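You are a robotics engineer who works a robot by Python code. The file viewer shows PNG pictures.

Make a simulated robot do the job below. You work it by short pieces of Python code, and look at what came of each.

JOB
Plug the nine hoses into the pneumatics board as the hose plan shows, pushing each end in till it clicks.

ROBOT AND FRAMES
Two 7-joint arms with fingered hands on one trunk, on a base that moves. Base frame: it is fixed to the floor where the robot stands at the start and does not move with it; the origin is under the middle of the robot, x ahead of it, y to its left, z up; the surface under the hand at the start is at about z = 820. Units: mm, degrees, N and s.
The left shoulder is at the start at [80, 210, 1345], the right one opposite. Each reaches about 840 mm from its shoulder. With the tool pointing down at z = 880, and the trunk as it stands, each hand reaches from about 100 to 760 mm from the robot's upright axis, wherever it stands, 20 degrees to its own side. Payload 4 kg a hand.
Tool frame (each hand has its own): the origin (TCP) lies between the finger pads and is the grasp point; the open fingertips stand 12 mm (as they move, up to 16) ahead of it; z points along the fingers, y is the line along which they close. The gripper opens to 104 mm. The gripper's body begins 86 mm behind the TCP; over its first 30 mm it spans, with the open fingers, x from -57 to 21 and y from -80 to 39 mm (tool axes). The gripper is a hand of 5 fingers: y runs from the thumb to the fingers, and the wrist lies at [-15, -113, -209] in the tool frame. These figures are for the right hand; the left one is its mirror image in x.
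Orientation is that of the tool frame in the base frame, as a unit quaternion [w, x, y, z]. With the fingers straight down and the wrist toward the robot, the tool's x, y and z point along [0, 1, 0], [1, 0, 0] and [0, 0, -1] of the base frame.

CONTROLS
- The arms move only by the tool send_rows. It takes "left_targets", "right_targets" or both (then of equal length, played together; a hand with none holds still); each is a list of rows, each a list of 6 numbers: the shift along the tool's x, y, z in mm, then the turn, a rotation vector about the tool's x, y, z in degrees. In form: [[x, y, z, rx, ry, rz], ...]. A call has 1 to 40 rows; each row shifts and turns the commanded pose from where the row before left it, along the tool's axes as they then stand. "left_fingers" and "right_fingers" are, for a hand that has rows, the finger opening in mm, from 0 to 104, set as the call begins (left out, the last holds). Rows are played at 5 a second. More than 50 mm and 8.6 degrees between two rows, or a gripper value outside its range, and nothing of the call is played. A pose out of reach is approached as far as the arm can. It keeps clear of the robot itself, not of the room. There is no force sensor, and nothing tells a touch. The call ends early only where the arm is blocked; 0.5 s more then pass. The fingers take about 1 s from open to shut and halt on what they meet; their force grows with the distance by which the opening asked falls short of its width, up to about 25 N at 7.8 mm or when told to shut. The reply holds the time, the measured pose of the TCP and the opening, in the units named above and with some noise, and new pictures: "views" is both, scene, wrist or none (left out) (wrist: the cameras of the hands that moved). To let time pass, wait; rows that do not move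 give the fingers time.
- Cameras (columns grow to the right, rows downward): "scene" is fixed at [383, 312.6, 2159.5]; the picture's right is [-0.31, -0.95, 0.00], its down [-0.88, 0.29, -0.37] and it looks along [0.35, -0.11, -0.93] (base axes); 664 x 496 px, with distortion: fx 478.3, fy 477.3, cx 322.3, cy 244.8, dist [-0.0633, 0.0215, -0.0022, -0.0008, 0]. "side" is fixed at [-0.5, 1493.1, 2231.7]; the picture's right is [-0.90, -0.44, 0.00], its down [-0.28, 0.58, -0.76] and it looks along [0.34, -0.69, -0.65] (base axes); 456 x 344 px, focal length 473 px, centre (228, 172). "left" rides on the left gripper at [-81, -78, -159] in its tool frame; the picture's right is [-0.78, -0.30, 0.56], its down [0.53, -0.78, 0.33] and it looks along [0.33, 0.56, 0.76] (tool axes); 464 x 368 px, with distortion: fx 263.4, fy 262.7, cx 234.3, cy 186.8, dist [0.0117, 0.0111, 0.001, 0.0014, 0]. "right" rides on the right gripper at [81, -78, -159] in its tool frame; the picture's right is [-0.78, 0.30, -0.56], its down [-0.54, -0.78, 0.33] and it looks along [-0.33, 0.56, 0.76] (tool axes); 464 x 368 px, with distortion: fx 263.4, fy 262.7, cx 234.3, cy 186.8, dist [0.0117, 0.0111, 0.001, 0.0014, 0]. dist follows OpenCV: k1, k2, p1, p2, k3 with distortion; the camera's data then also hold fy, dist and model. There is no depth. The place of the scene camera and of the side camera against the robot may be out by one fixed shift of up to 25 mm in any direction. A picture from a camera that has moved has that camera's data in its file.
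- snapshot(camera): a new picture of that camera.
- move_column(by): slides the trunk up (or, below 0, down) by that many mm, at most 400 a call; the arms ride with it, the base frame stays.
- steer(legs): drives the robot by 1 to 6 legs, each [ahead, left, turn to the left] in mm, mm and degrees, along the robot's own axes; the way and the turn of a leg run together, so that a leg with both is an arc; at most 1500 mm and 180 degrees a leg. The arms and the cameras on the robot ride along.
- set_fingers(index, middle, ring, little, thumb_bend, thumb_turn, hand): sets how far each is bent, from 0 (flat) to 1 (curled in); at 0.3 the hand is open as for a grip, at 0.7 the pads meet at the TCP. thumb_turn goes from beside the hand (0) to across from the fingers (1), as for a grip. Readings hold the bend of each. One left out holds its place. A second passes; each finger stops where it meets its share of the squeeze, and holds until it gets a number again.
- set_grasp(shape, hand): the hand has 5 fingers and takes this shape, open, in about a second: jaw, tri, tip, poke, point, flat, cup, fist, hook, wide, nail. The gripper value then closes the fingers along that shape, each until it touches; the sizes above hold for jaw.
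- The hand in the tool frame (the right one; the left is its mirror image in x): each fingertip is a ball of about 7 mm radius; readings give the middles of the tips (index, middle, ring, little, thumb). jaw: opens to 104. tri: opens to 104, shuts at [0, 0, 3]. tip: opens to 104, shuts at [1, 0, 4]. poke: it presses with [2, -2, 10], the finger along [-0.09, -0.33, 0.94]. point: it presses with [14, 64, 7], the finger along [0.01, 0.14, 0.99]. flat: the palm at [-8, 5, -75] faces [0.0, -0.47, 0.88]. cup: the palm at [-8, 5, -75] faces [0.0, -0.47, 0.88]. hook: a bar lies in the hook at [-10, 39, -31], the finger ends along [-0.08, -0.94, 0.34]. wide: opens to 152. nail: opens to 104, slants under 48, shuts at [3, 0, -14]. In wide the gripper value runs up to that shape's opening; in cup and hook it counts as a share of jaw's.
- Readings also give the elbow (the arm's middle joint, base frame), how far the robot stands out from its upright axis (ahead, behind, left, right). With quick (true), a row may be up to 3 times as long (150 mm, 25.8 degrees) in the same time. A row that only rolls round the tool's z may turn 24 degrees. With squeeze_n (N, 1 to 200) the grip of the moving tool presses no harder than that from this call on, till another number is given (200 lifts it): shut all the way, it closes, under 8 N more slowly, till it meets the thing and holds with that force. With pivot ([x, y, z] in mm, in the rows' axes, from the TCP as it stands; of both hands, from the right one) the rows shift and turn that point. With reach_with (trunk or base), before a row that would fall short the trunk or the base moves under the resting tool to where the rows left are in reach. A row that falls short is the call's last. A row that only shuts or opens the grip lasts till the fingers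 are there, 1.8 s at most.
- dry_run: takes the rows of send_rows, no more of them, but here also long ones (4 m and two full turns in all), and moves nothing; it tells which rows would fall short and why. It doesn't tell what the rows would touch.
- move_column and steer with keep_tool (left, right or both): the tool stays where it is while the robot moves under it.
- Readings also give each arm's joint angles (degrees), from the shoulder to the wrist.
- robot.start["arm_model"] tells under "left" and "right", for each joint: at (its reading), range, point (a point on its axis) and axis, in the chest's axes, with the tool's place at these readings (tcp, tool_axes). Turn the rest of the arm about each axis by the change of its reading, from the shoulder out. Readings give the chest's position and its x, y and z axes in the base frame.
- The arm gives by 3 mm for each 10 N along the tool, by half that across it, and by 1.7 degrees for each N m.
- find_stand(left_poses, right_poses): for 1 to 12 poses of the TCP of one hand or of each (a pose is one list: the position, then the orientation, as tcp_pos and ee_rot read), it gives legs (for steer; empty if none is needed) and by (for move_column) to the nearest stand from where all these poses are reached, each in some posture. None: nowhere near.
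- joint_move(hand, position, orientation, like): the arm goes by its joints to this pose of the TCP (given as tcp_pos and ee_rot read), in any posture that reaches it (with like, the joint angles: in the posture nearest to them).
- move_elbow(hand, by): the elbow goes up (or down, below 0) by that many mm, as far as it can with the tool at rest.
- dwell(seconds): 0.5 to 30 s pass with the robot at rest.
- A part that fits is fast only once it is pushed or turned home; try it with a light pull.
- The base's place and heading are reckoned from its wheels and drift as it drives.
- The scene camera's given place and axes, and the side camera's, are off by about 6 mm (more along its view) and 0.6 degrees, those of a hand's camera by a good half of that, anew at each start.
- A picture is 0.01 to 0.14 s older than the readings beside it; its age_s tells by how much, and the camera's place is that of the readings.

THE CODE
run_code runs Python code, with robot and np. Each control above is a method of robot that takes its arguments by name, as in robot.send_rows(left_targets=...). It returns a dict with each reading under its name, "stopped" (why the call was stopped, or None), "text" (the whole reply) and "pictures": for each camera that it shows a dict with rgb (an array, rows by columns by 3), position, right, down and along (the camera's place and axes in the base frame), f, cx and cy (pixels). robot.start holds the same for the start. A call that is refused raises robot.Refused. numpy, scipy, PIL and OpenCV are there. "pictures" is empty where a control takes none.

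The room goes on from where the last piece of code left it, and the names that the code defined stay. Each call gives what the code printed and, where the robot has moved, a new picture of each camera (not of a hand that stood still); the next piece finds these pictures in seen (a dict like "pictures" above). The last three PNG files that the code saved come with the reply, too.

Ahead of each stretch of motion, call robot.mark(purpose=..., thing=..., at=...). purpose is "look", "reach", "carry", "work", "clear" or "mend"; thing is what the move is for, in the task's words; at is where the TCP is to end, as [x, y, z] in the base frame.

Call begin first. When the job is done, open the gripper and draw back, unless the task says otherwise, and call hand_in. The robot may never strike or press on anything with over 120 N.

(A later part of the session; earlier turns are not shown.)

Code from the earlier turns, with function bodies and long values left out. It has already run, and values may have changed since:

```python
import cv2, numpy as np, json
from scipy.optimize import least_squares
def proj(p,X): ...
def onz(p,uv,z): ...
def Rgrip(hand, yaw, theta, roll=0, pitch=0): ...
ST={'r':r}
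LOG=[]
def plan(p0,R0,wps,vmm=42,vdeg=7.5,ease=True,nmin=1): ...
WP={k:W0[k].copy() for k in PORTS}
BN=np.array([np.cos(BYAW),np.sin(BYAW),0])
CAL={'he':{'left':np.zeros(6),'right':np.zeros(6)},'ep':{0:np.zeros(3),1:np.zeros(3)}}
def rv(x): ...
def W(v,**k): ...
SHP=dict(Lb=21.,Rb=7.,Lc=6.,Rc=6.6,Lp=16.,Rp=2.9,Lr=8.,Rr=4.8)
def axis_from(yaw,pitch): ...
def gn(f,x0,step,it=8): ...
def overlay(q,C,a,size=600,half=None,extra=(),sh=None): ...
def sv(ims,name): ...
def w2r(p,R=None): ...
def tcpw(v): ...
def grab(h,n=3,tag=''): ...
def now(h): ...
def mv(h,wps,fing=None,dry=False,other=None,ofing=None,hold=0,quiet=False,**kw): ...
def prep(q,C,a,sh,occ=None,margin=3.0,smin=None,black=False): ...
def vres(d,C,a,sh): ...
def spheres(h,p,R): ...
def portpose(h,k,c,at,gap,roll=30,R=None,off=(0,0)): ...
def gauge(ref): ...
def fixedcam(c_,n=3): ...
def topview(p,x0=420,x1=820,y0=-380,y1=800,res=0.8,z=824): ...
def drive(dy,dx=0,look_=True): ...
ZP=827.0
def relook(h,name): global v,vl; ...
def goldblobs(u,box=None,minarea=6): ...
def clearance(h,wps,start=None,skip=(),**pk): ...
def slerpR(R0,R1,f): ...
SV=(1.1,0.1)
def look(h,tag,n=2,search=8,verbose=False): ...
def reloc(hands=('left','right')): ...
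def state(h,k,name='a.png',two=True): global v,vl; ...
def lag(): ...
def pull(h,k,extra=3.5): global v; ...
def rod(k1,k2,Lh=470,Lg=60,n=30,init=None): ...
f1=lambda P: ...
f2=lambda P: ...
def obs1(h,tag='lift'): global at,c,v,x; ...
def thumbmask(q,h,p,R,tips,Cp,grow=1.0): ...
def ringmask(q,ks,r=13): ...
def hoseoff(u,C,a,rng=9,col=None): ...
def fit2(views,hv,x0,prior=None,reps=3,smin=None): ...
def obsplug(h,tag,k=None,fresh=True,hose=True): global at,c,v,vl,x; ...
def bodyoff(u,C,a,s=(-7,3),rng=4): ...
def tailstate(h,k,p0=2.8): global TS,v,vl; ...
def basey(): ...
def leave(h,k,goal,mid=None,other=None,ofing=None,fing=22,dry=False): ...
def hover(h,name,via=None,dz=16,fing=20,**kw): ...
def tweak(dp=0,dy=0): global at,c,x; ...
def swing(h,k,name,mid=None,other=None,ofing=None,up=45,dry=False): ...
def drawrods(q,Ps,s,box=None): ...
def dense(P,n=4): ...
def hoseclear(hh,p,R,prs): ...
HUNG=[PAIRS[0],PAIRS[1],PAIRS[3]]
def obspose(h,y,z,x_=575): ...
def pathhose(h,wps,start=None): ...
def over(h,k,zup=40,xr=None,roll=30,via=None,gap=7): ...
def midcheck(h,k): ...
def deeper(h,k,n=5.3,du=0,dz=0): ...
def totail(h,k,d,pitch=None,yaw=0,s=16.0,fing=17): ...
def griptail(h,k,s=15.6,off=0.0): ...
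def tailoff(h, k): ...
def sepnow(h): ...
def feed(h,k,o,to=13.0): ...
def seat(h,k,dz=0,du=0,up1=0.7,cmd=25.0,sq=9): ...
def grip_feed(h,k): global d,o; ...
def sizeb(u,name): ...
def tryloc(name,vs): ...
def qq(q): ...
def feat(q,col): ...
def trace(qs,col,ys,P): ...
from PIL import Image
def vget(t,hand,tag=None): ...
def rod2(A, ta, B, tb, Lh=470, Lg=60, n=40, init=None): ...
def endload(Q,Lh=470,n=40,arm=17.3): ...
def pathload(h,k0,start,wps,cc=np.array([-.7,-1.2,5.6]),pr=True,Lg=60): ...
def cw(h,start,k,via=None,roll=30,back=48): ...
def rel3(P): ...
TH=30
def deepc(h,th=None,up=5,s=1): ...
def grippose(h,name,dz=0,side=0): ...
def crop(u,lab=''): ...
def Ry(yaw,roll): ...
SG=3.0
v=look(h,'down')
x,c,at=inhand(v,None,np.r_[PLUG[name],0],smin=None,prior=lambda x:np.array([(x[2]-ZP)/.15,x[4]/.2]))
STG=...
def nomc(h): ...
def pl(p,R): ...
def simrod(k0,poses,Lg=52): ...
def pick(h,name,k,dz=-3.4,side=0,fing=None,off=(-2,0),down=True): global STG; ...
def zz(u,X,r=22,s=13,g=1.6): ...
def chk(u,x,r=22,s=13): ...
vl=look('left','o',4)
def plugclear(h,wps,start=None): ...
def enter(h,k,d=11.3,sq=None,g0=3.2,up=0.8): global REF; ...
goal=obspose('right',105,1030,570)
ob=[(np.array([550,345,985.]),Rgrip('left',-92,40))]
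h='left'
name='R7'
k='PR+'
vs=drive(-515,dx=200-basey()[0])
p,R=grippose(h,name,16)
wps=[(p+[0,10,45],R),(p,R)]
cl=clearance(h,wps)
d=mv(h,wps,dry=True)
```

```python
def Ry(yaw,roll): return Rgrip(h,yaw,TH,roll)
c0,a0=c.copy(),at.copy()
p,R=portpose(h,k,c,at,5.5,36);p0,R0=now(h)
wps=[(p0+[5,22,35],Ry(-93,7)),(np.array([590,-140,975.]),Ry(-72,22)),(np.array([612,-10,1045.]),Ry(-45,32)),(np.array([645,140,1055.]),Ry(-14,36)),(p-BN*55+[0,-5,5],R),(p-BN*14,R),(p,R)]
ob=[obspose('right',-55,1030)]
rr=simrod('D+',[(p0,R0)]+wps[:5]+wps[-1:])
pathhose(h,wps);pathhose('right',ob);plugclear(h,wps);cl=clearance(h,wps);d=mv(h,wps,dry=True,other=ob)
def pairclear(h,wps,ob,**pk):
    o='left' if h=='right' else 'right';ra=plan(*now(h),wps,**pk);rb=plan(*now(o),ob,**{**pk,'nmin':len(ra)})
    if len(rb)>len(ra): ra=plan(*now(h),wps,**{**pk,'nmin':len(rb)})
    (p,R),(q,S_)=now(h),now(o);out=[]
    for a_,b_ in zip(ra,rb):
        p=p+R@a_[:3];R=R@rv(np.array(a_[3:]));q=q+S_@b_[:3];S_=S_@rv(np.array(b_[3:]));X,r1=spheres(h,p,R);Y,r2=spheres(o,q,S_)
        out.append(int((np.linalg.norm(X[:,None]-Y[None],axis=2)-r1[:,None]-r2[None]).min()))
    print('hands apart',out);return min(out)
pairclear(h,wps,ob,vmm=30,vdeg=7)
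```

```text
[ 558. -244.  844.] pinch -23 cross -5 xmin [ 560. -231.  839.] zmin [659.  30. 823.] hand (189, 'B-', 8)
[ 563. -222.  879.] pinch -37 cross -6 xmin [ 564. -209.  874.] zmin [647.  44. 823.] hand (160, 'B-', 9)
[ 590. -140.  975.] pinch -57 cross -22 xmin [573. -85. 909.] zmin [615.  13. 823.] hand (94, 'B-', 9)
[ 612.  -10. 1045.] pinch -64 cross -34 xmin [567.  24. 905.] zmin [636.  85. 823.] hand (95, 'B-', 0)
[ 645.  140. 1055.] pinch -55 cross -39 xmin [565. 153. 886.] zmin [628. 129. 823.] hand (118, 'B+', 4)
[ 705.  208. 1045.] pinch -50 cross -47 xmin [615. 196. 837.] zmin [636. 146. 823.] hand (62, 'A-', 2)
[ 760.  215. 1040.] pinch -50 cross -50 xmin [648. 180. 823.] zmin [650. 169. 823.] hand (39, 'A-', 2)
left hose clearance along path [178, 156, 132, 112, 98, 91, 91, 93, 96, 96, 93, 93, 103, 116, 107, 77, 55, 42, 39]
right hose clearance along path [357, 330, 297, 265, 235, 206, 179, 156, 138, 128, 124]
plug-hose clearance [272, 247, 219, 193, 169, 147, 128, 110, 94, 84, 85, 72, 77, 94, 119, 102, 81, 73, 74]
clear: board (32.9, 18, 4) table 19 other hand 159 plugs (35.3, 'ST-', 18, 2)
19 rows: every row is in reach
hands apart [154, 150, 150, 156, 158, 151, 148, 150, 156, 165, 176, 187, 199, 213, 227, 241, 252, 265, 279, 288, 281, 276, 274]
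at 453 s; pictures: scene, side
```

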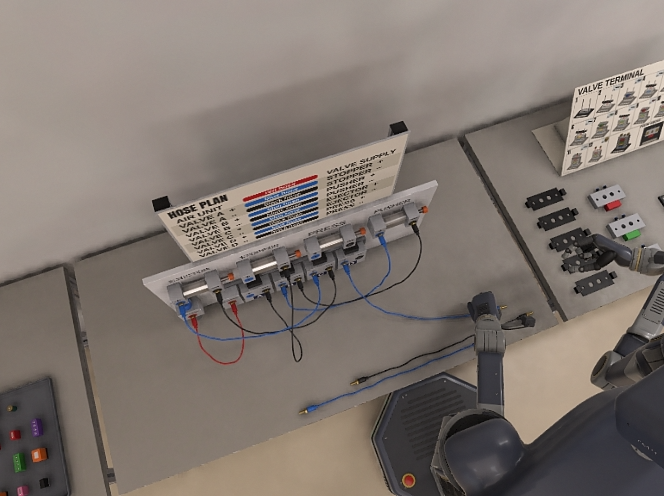

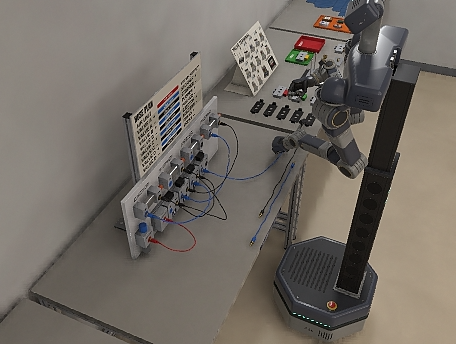

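```python
mv(h,wps,vmm=30,vdeg=7,other=ob,squeeze_n=8);print(sepnow(h))
if sepnow(h)>21:
    e=obsplug(h,'pre',k);STG.append(v);Image.fromarray(np.hstack([crop(u) for u in STG])).save('b.png');print(list(v['obs']),list(vl['obs']))
```

```text
23 rows err [-1.1  3.2 -2.6] [-0.39  0.18 -0.07]
left t 459.8 pos [ 758.1  197.2 1037.1] w 0.0 tips [-2.0, 4.2, 4.6] [1.3, -4.6, 2.5] q [ 48.  34. -43.  95.  19. -95. 111.] el [ 382.  232. 1090.]
9.630160954002795
at 460 s; pictures: scene, right, left, side
```

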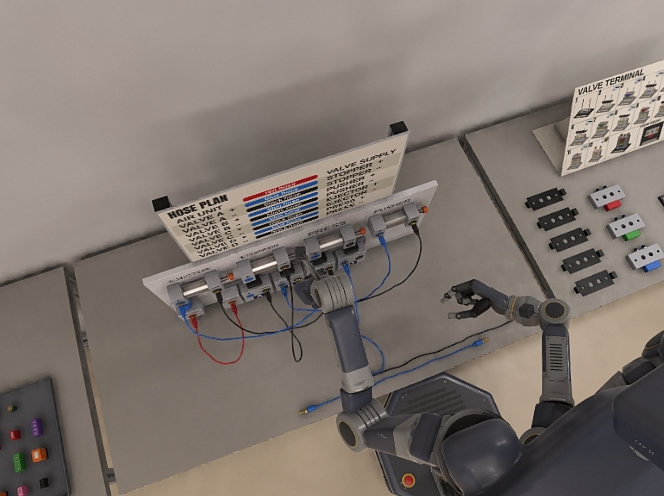

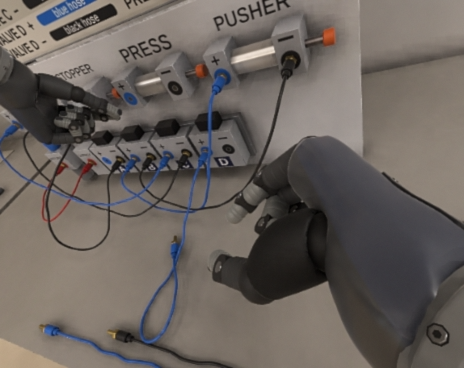

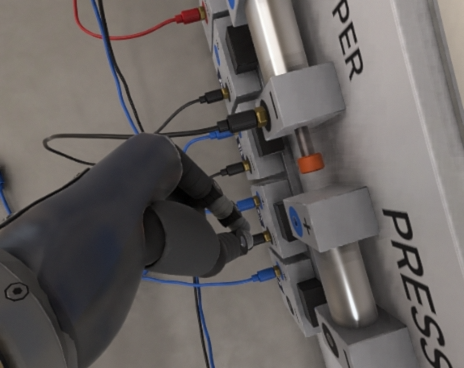

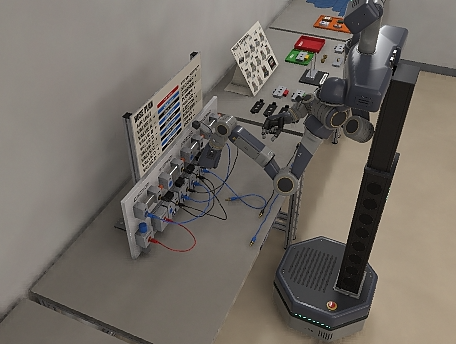

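```python
vr=look('right','o',5);q=W(vr)
for cen,pts in goldblobs(vr): print(np.round(cen,1),np.round(onz(q,cen,ZP),1))
sv([topview(q,440,760,20,300,.35)],'a.png')
Image.fromarray(cv2.resize(np.clip(vr['rgb'][130:368,30:260]*1.3,0,255).astype(np.uint8),None,fx=4.5,fy=4.5,interpolation=cv2.INTER_CUBIC)).save('b.png')
s_=fixedcam('side',6);Image.fromarray(cv2.resize(np.clip(s_['rgb'][140:250,170:300]*1.3,0,255).astype(np.uint8),None,fx=8,fy=8,interpolation=cv2.INTER_CUBIC)).save('c.png')
print(LOG[-1][1]['left_bend'],LOG[-1][1]['stopped'])
```

```text
[291.   57.5] [1280.1   78.5  827. ]
[185.6 152.8] [893.1 272.2 827. ]
[150.1 156.1] [888.7 390.7 827. ]
[119.5 159.5] [882.1 507.5 827. ]
[174.9 238.9] [660.2 177.2 827. ]
[ 41.4 326.2] [465.9 369.7 827. ]
[112.8 332.9] [494.1 207.3 827. ]
[0.7, 0.99, 1.0, 1.0, 0.7, 1.0] None
at 460 s; pictures: a.png, b.png, c.png
```

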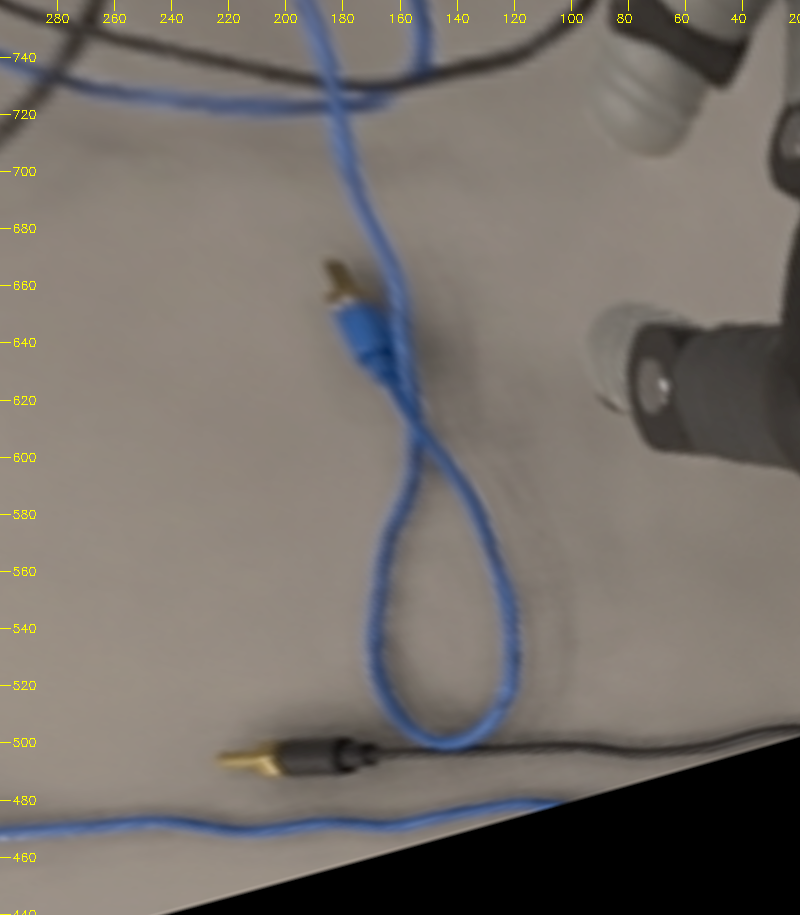

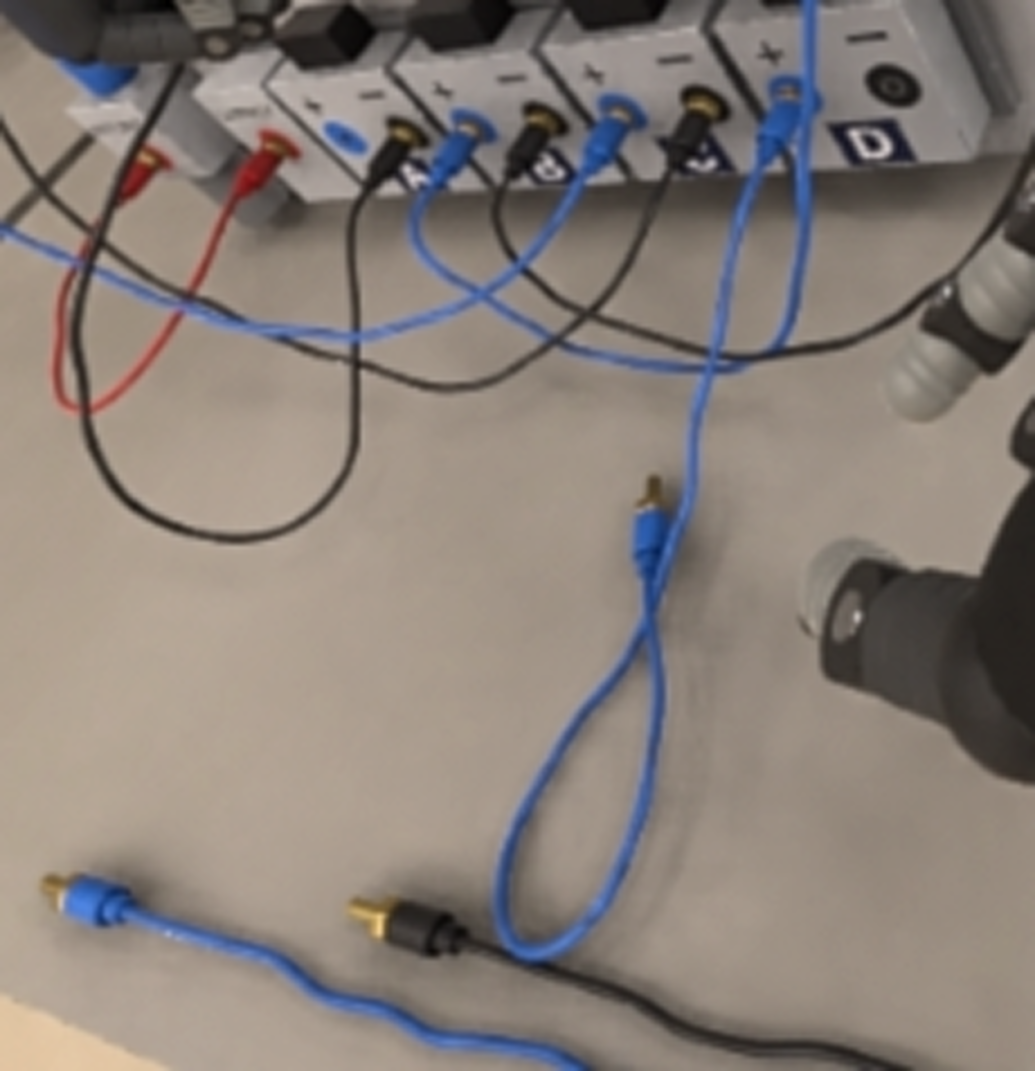

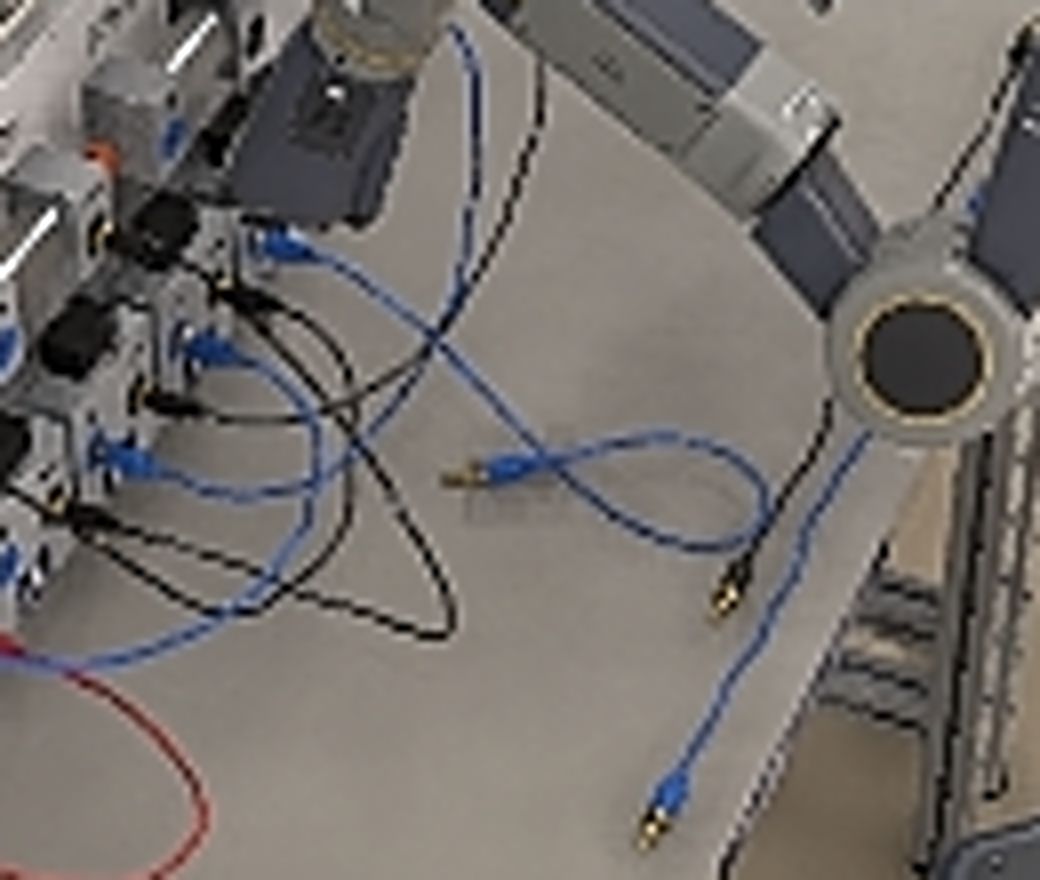

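```python
def ray_(q,uv):
    X=onz(q,np.array(uv,float),800.);d_=X-q['position'];return q['position'],d_/np.linalg.norm(d_)
def tri2(qa,ua,qb,ub):
    (o1,d1),(o2,d2)=ray_(qa,ua),ray_(qb,ub);t=np.linalg.lstsq(np.c_[d1,-d2],o2-o1,rcond=None)[0];A,B=o1+t[0]*d1,o2+t[1]*d2;return A,np.linalg.norm(A-B)
def curve3(qa,ca,qb,cb):
    cb=np.array(cb,float);tt=np.linspace(0,len(cb)-1,200);cb=np.c_[np.interp(tt,range(len(cb)),cb[:,0]),np.interp(tt,range(len(cb)),cb[:,1])];out=[]
    for ua in ca:
        r_=[tri2(qa,ua,qb,ub) for ub in cb];i=int(np.argmin([e for _,e in r_]));out.append(np.r_[r_[i][0],r_[i][1]])
    return np.array(out)
A=lambda x,y:(30+(x+.5)/4.5-.5,130+(y+.5)/4.5-.5);B=lambda x,y:(170+(x+.5)/8-.5,140+(y+.5)/8-.5)
print('D+ tail',tri2(q,A(762,170),s_,B(315,252)),WP['D+']-35*BN)
print('L8 gold',tri2(q,A(372,915),s_,B(726,598)))
print('plug body',tri2(q,A(652,530),s_,B(503,468)),'gold',tri2(q,A(654,493),s_,B(462,477)))
leg_a=[A(*t) for t in [(735,240),(720,320),(700,400),(692,470),(680,530),(660,590),(635,650),(585,715),(530,790),(502,880)]]
leg_b=[B(*t) for t in [(315,252),(370,285),(430,335),(490,400),(550,465),(600,508),(660,540),(720,545),(765,520)]]
print(np.round(curve3(q,leg_a,s_,leg_b),1))
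l2a=[A(*t) for t in [(652,580),(655,630),(660,690),(650,780),(625,870),(580,935)]];l2b=[B(*t) for t in [(530,465),(580,452),(630,440),(680,436),(730,455),(762,485)]]
print(np.round(curve3(q,l2a,s_,l2b),1))
```

```text
D+ tail (array([765.79689751, 129.0472543 , 905.10785041]), np.float64(6.062010493049303)) [772.16344581 129.54885093 905.96296569]
L8 gold (array([493.95401099, 202.06481489, 833.14743253]), np.float64(0.8656732813472037))
plug body (array([641.51614962, 163.68513694, 833.05608942]), np.float64(2.144280475574169)) gold (array([659.12221953, 175.61639047, 828.30701102]), np.float64(0.953098856219507))
[[734.6 130.4 899.3   0.4]
 [706.9 132.4 884.8   0.3]
 [680.1 137.3 869.9   0.1]
 [658.8 139.8 854.1   0.4]
 [639.7 143.3 841.7   0.4]
 [619.5 148.7 831.2   0.2]
 [598.2 153.8 823.9   0.6]
 [572.2 162.8 823.5   0.7]
 [543.8 169.8 825.    0.6]
 [515.8 162.2 826.8   0.2]]
[[621.6 151.8 834.3   0. ]
 [602.5 137.1 838.2   0.1]
 [582.2 121.5 841.4   0.2]
 [554.3 109.3 842.8   0.2]
 [528.7 108.  838.2   0.1]
 [508.8 116.8 835.    0. ]]
at 460 s; pictures: none, as the robot has not moved
```

```python
xp=np.array([641.,166,829.5,30,-8])
def grip3(h,xp,dz=0,roll=1,off=0.0,side=0):
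    a=axis_from(*xp[3:5]);R=Rgrip(h,xp[3],TH,roll,xp[4]);s=1 if h=='right' else -1;dn=R@np.array([-s*np.sin(np.radians(TH)),0,np.cos(np.radians(TH))])
    return xp[:3]-SG*a-off*dn-R@np.array([0,-0.6+side,3.8])+[0,0,dz],R
p,R=grip3(h,xp,32);p=p+R[:,1]*4;p0,R0=now(h)
wps=[(p0-BN*25,R0),(np.array([655,195,1020.]),slerpR(R0,R,.4)),(p+[-14,4,55],R),(p,R)]
pathhose(h,wps);cl=clearance(h,wps);d=mv(h,wps,dry=True);print(hoseclear(h,*grip3(h,xp),HUNG))
if 'every row' in d['text'] and cl>3:
    robot.mark(purpose='mend',thing='blue hose end that fell, for PRESS +',at=[float(t) for t in w2r(grip3(h,xp)[0])])
    mv(h,wps,fing=19,squeeze_n=5);v=look(h,'hover',3);vl=look('right','o',5);print(list(v['obs']),list(vl['obs']))
    sv([overlay(W(u),xp[:3],axis_from(*xp[3:]),500) for u in(v,vl)],'c.png')
```

```text
left hose clearance along path [39, 52, 75, 92, 102, 90, 64, 42, 28, 26]
clear: board (41.9, 0, 4) table 34 other hand 23 plugs (36.6, 'ST-', 0, 2)
10 rows: every row is in reach
[(24, 'B-', 6), (36, 'B+', 5), (74, 'C-', 2)]
10 rows err [-0.6  0.3  1.3] [0.28 0.22 0.08]
left t 462.2 pos [631.4 151.3 866.7] w 21.5 tips [0.1, 16.5, 4.3] [0.1, -17.5, 3.5] q [  32.   16.  -62.   79.  -23. -108.  151.] el [ 342.  162. 1053.]
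FEW LANDMARKS left []
[] ['D-', 'ST+', 'PR+', 'PR-', 'mSUP', 'mC-', 'mD+', 'mD-', 'mEJ-', 'mST+', 'mST-', 'mPR+', 'mPR-', 'mPU+', 'mPU-', 'lD']
at 462 s; pictures: scene, left, side, c.png
```

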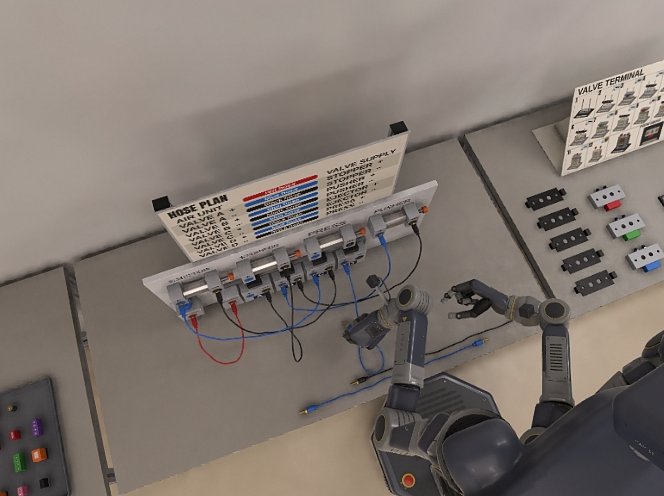

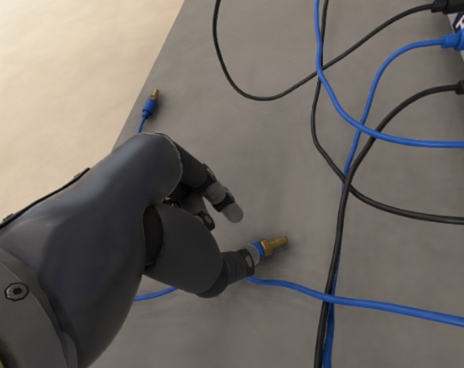

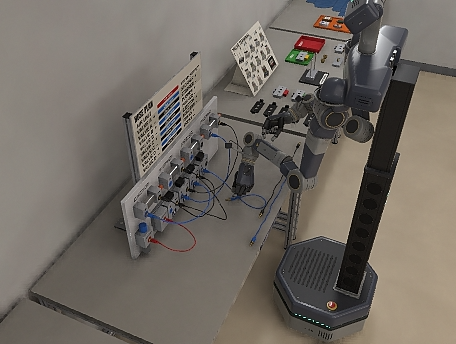

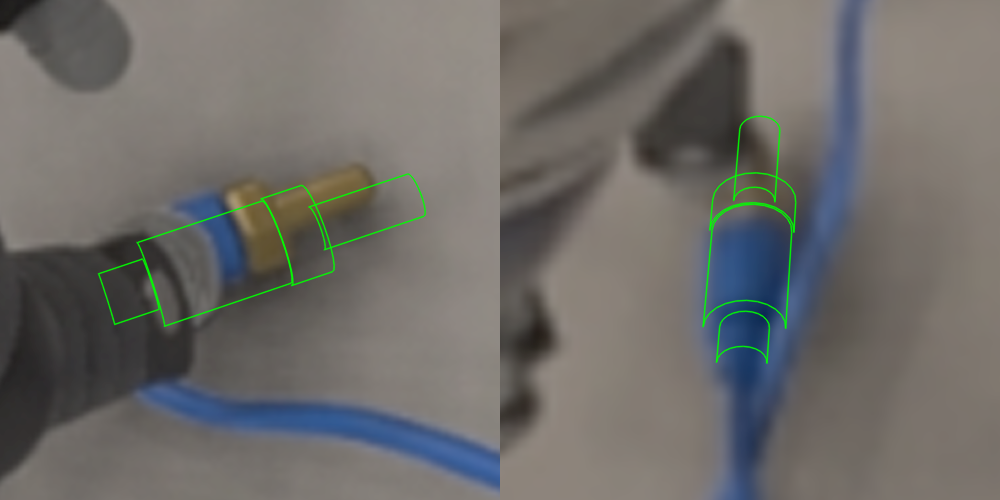

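```python
res=[]
for pitch0 in (-4,-9,-14):
    x0=np.r_[xp[:3]-4.5*axis_from(30,0)+[-1,1.5,0],30,pitch0]
    x1,sd=fit2([v,vl],v,x0,reps=3);a=axis_from(*x1[3:]);print(np.round(x1,1),np.round(sd,1),'collar low',round((x1[:3]+16.8*a)[2]-6.8,1),'pin low',round((x1[:3]+33*a)[2]-3.4,1));res.append(x1)
x1=res[1]
sv([overlay(W(u),x1[:3],axis_from(*x1[3:]),500) for u in(v,vl)],'c.png')
```

```text
[632.  169.2 817.2  35.2 -14.1] [0.1 0.1 0.3 0.3 0.5] collar low 806.3 pin low 805.8
[631.5 170.5 814.3  32.8  -9.8] [0.1 0.1 0.3 0.4 0.7] collar low 804.6 pin low 805.3
[631.9 169.6 816.5  34.5 -13. ] [0.1 0.1 0.3 0.4 0.6] collar low 805.9 pin low 805.7
at 462 s; pictures: c.png
```

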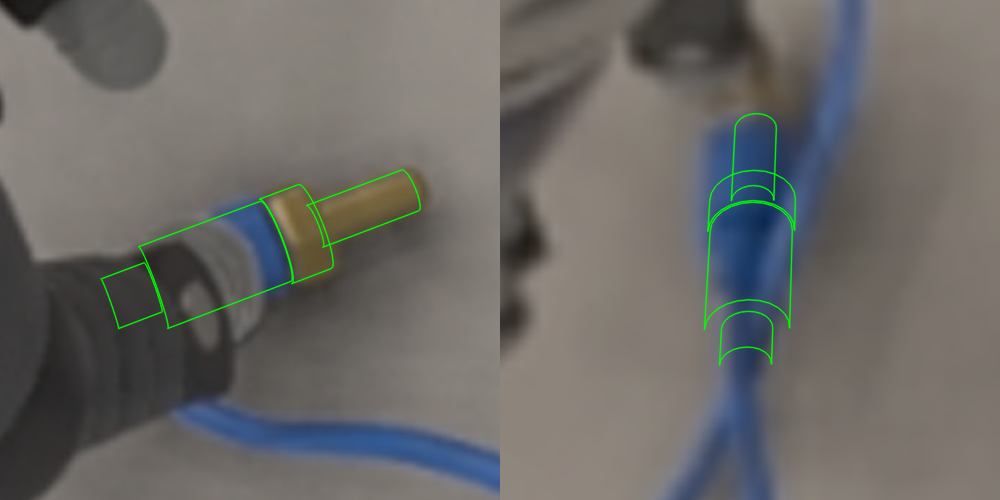

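```python
def nose(x):
    a=axis_from(*x[3:5]);lo=min((x[:3]+16.8*a)[2]-6.6*np.cos(np.radians(x[4])),(x[:3]+32.2*a)[2]-3.4);return np.array([(lo-820.4)/.1])
def fit3(views,hv,x0,prior,reps=3,smins=(-9,None)):
    qs=[W(u) for u in views];x=np.array(x0,float);pw,Rw=tcpw(hv)
    occ=[thumbmask(q,hv['hand'],pw,Rw,hv['tips'],x[:3]) if u.get('t')==hv['t'] else None for q,u in zip(qs,views)]
    for rep in range(reps):
        ds=[prep(q,x[:3],axis_from(*x[3:5]),SHP,o,margin=4 if rep==0 else 3,smin=s_) for q,o,s_ in zip(qs,occ,smins)]
        x,r0,sd=gn(lambda x:np.concatenate([vres(d,x[:3],axis_from(*x[3:5]),SHP)/20 for d in ds]+[prior(x)]),x,[.25]*3+[1,1])
    return x,sd
for pitch0,z0 in ((-4,828.2),(-9,829.6),(-14,831.6)):
    x0=np.r_[636,165,z0,31,pitch0]
    x1,sd=fit3([v,vr],v,x0,nose,smins=(4,None));print(np.round(x1,1),np.round(sd,1));res.append(x1)
x1=res[-2]
sv([overlay(W(u),x1[:3],axis_from(*x1[3:]),500) for u in(v,vr)],'c.png')
s_=fixedcam('side',6);print(proj(s_,x1[:3]),B(503,468))
```

```text
[635.4 165.1 828.1  35.5  -3.4] [0.  0.1 0.2 0.4 0.8]
[635.4 165.5 827.1  34.3  -0.2] [0.1 0.1 0.2 0.4 0.7]
[635.5 165.7 827.   33.7   0.6] [0.1 0.1 0.2 0.3 0.6]
[[233.10646634 199.49150846]] (232.4375, 198.0625)
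at 462 s; pictures: c.png
```

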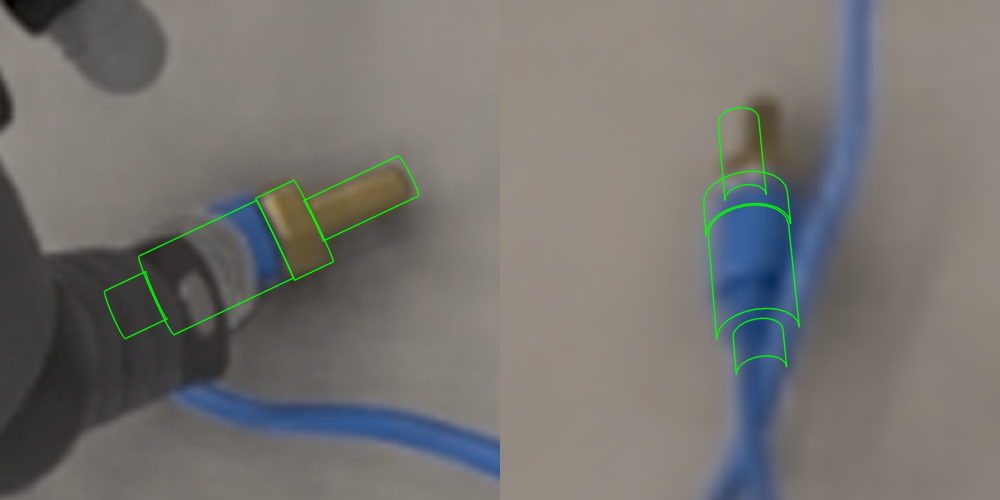

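```python
def zg(u,uv,r=20,s=16,g=1.5):
    uv=np.round(uv).astype(int);im=np.pad(u['rgb'].astype(np.float32),((r,r),(r,r),(0,0)),mode='edge')[uv[1]:uv[1]+2*r+1,uv[0]:uv[0]+2*r+1]
    im=cv2.resize(np.clip(255*(im/255)**.8*g*.85,0,255).astype(np.uint8),None,fx=s,fy=s,interpolation=cv2.INTER_CUBIC).copy()
    for i in range(2*r+1):
        if (uv[0]-r+i)%5==0: cv2.line(im,(int((i+.5)*s),0),(int((i+.5)*s),10),(255,255,0),1);cv2.putText(im,str(uv[0]-r+i),(int((i+.5)*s)-14,24),0,.45,(255,255,0),1)
        if (uv[1]-r+i)%5==0: cv2.line(im,(0,int((i+.5)*s)),(10,int((i+.5)*s)),(255,255,0),1);cv2.putText(im,str(uv[1]-r+i),(12,int((i+.5)*s)+4),0,.45,(255,255,0),1)
    for i in range(2*r+1):
        for j in range(2*r+1):
            if (uv[0]-r+i)%5==0 and (uv[1]-r+j)%5==0: cv2.circle(im,(int((i+.5)*s),int((j+.5)*s)),1,(255,255,0),-1)
    return im
vb=grab('right',8,'o');vb['obs']=vl['obs'];vb['dv']=vl['dv']
Image.fromarray(np.hstack([zg(v,(270,248)),zg(vr,(175,250)),zg(vb,(175,250))])).save('a.png')
print(np.round(vr['dv'],2),np.round(vl['dv'],2),np.round(W(vr)['position'],1),np.round(W(vl)['position'],1),np.round(W(v)['position'],1))
```

```text
[ 1.7  -1.   -0.17  0.05 -0.06 -0.04] [ 1.6  -1.21 -0.04  0.05 -0.06 -0.03] [ 499.8 -147.1 1181.6] [ 499.9 -147.3 1181.6] [ 682.9  109.3 1045.9]
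at 462 s; pictures: a.png
```

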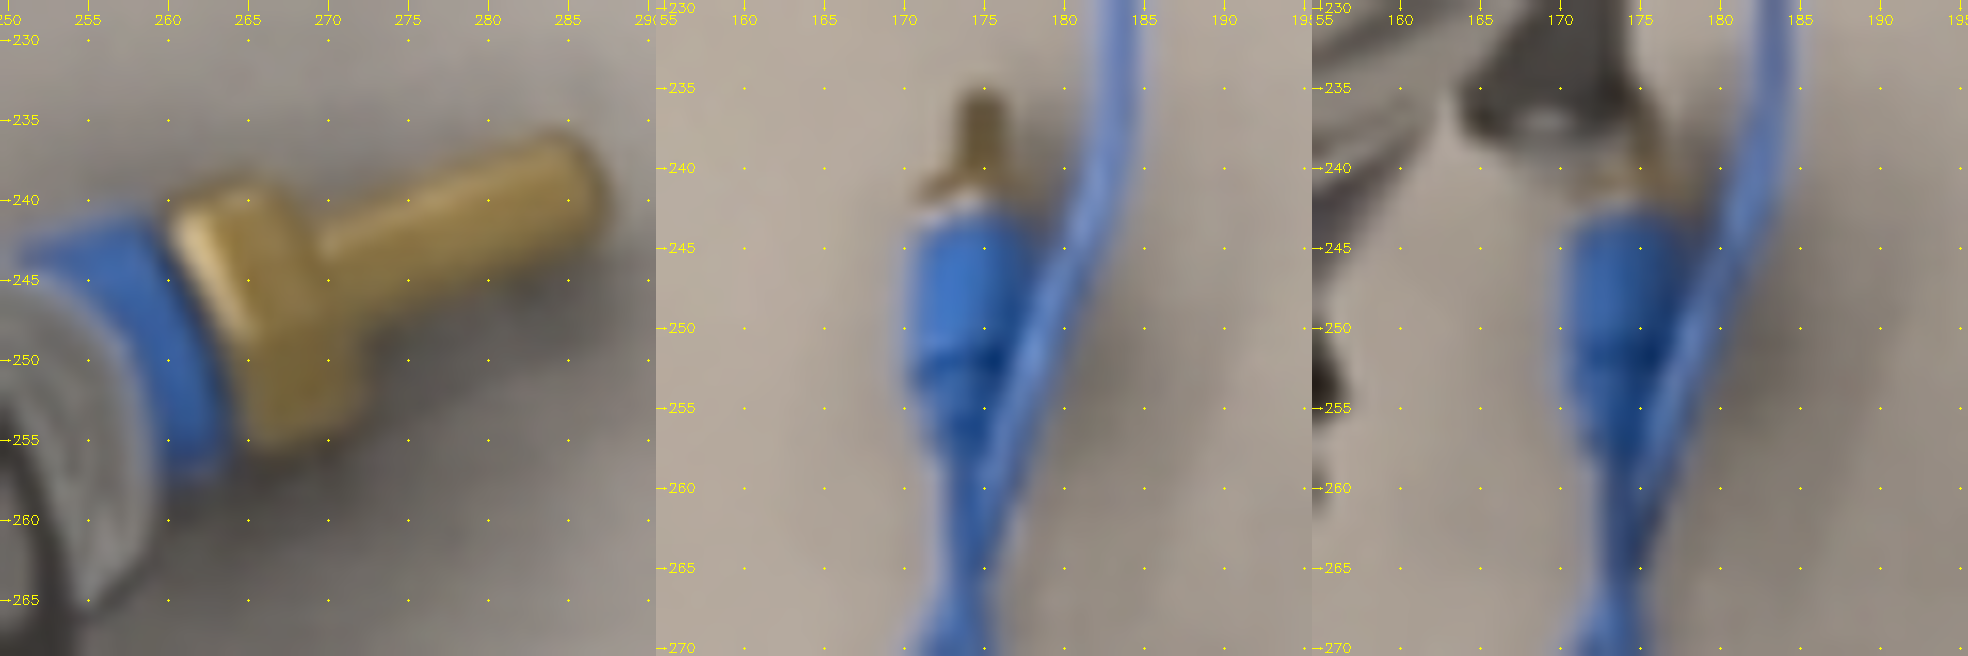

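```python
obs_=[(v,33.0,(286.4,239.7)),(v,13.5,(266.4,247.4)),(vr,33.0,(174.9,236.2)),(vr,-10.2,(173.9,253.6)),(vr,10.2,(174.3,245.0)),(vr,-17.3,(173.9,256.8))]
def fpts(x,wn): 
    a=axis_from(*x[3:5]);return np.concatenate([(proj(W(u),x[:3]+s*a)[0]-uv)/.4 for u,s,uv in obs_]+[nose(x)*wn])
for wn in (0,.15,1):
    s=least_squares(fpts,np.r_[636,165,830,31,-8],args=(wn,));x1=s.x;print(wn,np.round(x1,1),'nose',np.round(nose(x1)*.1,1),np.round(s.fun[:-1]*.4,1))
    if wn==.15: xp=x1.copy()
sv([overlay(W(u),xp[:3],axis_from(*xp[3:]),500) for u in(v,vr)],'c.png')
```

```text
0 [637.1 163.  833.8  36.4 -10.9] nose [3.7] [ 0.8 -0.1  0.2  1.3 -1.6  0.9 -0.4  0.1 -0.9  0.5 -0.3 -0.1]
0.15 [637.2 163.8 832.4  37.  -13.3] nose [1.2] [ 0.8 -0.1  0.6  1.1 -1.2  1.7 -0.3  0.1 -0.7  0.9 -0.3 -0.2]
1 [637.3 164.1 831.8  37.2 -14.3] nose [0.] [ 0.8 -0.   0.8  1.  -1.1  2.  -0.3  0.2 -0.6  1.1 -0.4 -0.2]
at 462 s; pictures: c.png
```

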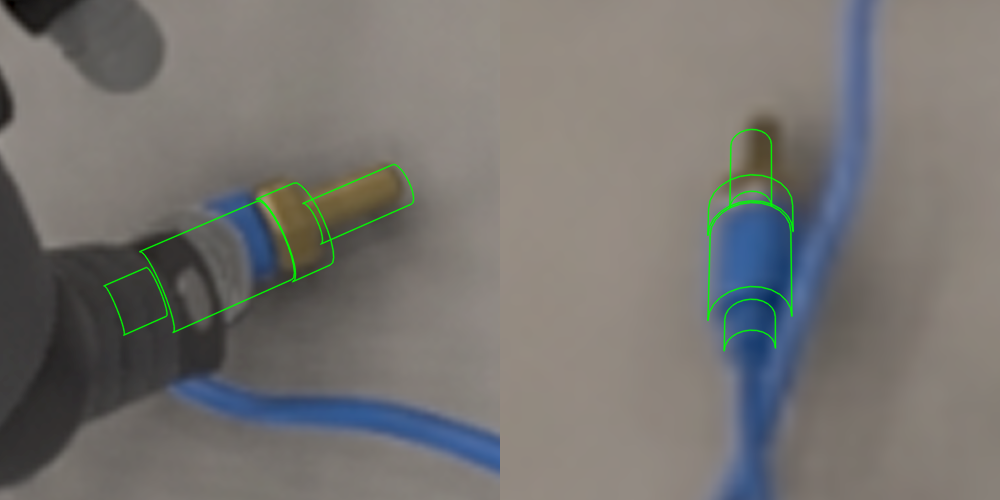

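```python
v1=v
xp=np.array([637.7,162.5,835.0,33.5,-9])
p,R=grip3(h,xp,0,roll=22,off=13);p=p+R[:,1]*1.5
cl=clearance(h,[(p,R)]);pathhose(h,[(p,R)]);d=mv(h,[(p,R)],dry=True)
if 'every row' in d['text'] and cl>3:
    mv(h,[(p,R)],fing=22,vmm=12,vdeg=6);v=look(h,'hover',4);vl=look('right','o',6);print(list(v['obs']))
    pw,Rw=tcpw(v);T=[pw+Rw@v['tips'][i] for i in(0,4)];print(np.round(T,1))
    sv([overlay(W(u),xp[:3],axis_from(*xp[3:]),500,extra=T) for u in(v,vl)],'c.png')
    Image.fromarray(np.hstack([zg(v,proj(W(v),xp[:3]+8*axis_from(*xp[3:]))[0],30,12),zg(vl,(175,246),22,int(12*61/45)+0)[:720,:720] if False else cv2.resize(zg(vl,(175,246),20,18),(732,732))])).save('a.png')
```

```text
clear: board (96.2, 0, 17) table 15 other hand 26 plugs (83.8, 'PU+', 0, 17)
left hose clearance along path [30, 30, 32, 33, 34]
5 rows: every row is in reach
6 rows err [ 3.1 -1.1 -1.2] [-0.25 -0.01 -0.18]
left t 463.7 pos [631.3 149.8 848.7] w 23.3 tips [0.5, 17.7, 3.8] [0.0, -19.0, 2.5] q [ 45.   4. -55.  88. -20. -91. 145.] el [ 286.  126. 1045.]
FEW LANDMARKS left []
[]
[[623.3 178.3 836.7]
 [643.5 151.5 851.8]]
at 464 s; pictures: scene, left, side, c.png, a.png
```

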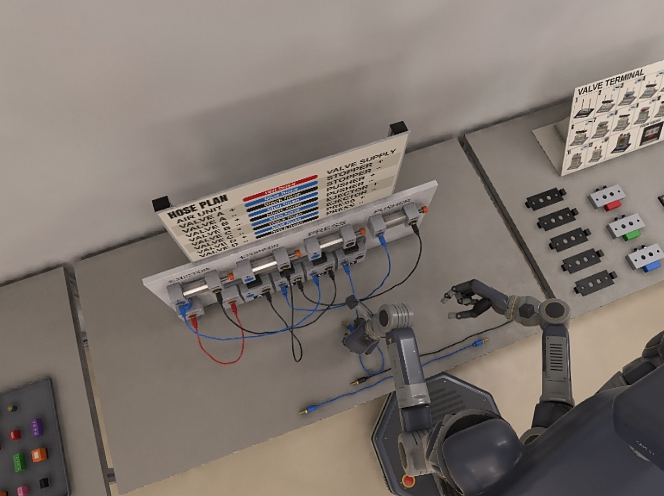

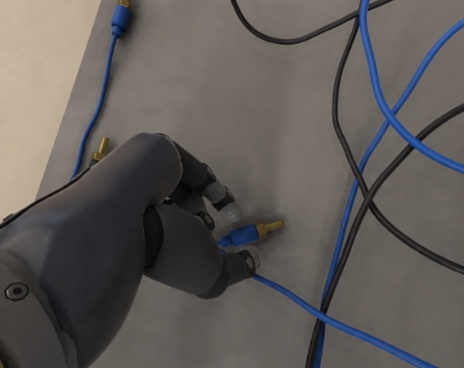

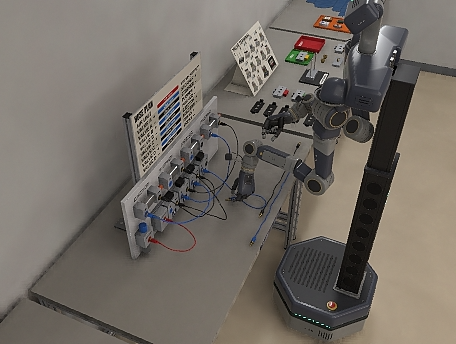

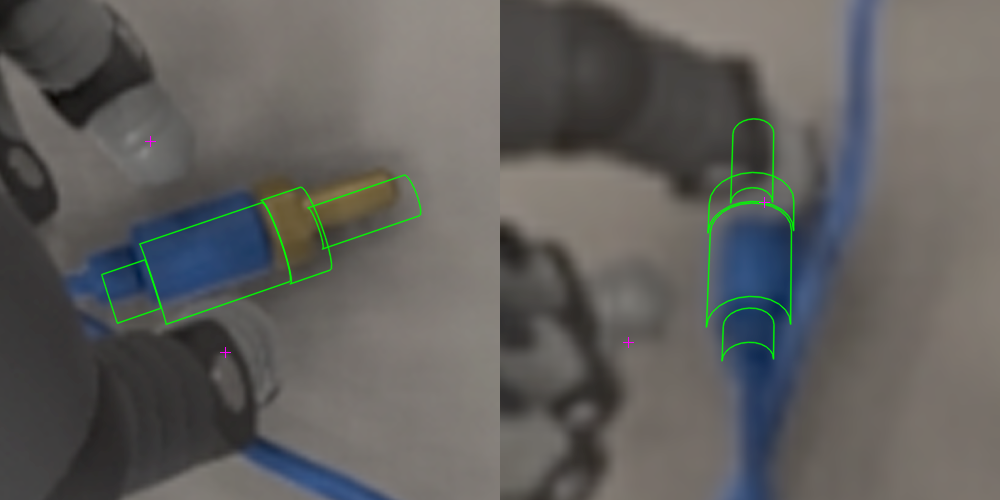

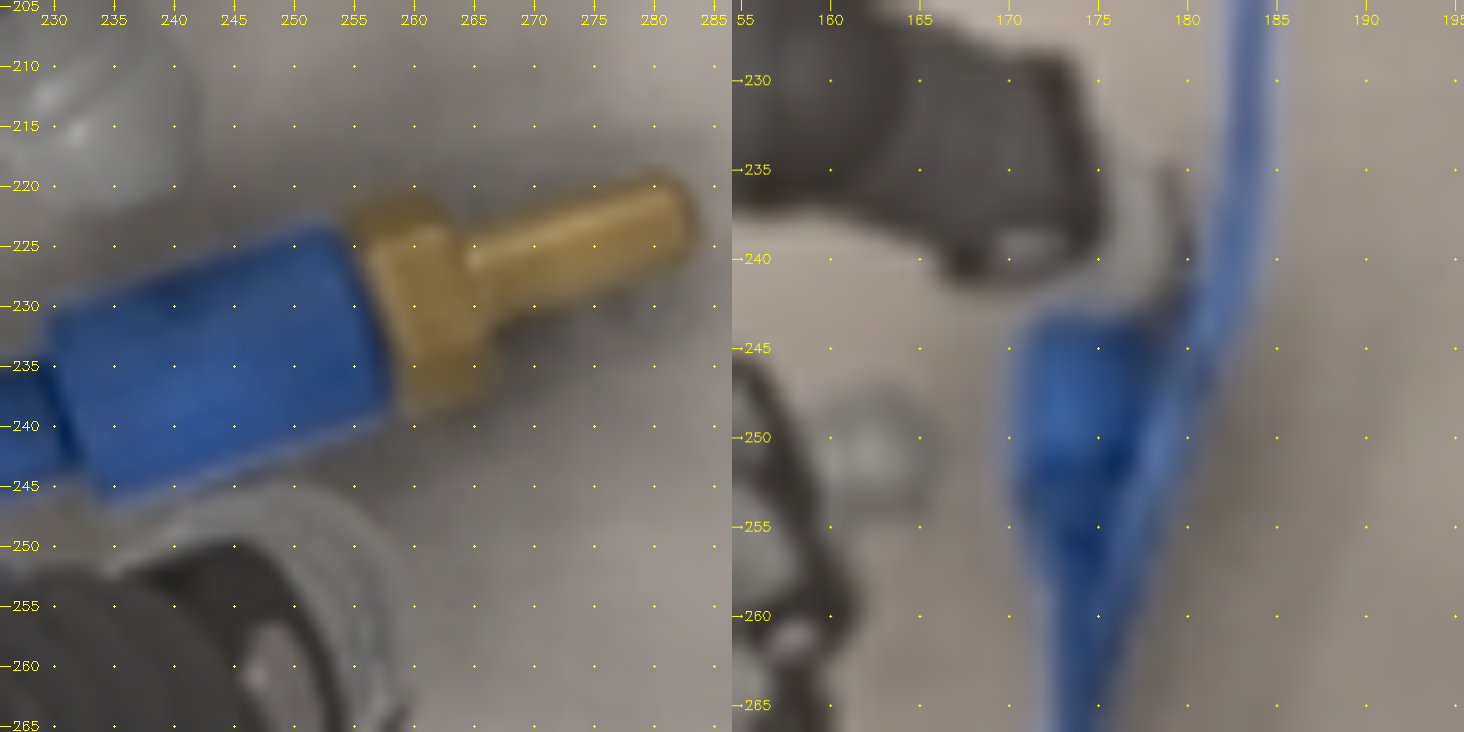

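```python
Image.fromarray(np.hstack([zg(v1,(152,103),16,13),zg(v,(120,18),16,13),zg(v,(102,148),16,13),zg(vr,(50,330),16,13),zg(vr,(120,335),16,13)])).save('a.png')
xo,sd=fit3([v],v,np.r_[xp[:3]+[-3.5,1,0],33,-9],lambda x:np.array([(x[2]-835)/3,(x[4]+9)/4]),smins=(None,));print(np.round(xo,1),np.round(sd,1))
sv([overlay(W(v),xo[:3],axis_from(*xo[3:]),500)],'c.png')
print(SV, CAL['ep'][13])
```

```text
[634.6 164.  830.2  32.7 -10.1] [0.  0.  0.5 0.2 0.6]
(1.1, 0.1) [12.19784755  1.8597134   2.04771864]
at 464 s; pictures: c.png
```

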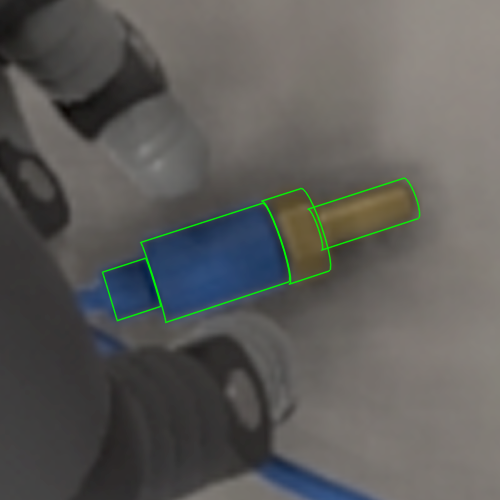

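```python
xp=xo.copy();REF=ST['r']['chest axes']
p,R=grip3(h,xp,0,roll=10,off=0.2)
X,rad=spheres(h,p,R);print(np.round(X[:,2]-rad-820.5,1))
pm,Rm=grip3(h,xp,0,roll=13,off=7)
mv(h,[(pm,Rm),(p,R)],fing=19,vmm=6,vdeg=5,ease=False);gauge(REF)
v=look(h,'down',4);vl=look('right','o',6)
xo,sd=fit3([v],v,xp,lambda x:np.r_[nose(x)*.15,(x[4]+10)/3],smins=(None,));x=xo;pw,Rw=tcpw(v);a=axis_from(*x[3:]);c=Rw.T@(x[:3]-pw);at=Rw.T@a;m=(v['tips'][0]+v['tips'][4])/2
dn=np.array([at[2],0,-at[0]]);print(np.round(x,1),'below %.1f ahead %.1f side %.1f'%((c-m)@dn,(c-m)@at,(c-m)[1]),np.round(at,2))
T=[pw+Rw@v['tips'][i] for i in(0,4)];print(np.round(T,1))
sv([overlay(W(u),x[:3],a,500,extra=T) for u in(v,vl)],'c.png')
```

```text
[  1.5  18.1  38.5  71.9   5.7  24.4  54.7  84.2  72.6  52.9  23.2  21.2  26.   23.3  29.4 114.8 166.9 183.9]
4 rows err [3.3 0.9 0.2] [ 0.3  -0.03  0.02]
left t 464.9 pos [630.6 146.8 834.5] w 19.4 tips [-1.0, 16.0, 3.9] [-0.1, -17.5, 2.6] q [ 37.  13. -62.  79. -18. -99. 153.] el [ 325.  154. 1051.]
tilt x1e4: -2  side 0 [207.2, -99.2, 1344.2]
FEW LANDMARKS left []
[636.1 162.7 830.4  36.6  -7.2] below 2.0 ahead 2.3 side -2.3 [-0.89  0.06  0.45]
[[624.  177.6 828.9]
 [641.6 149.8 835.5]]
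at 465 s; pictures: scene, left, side, c.png
```

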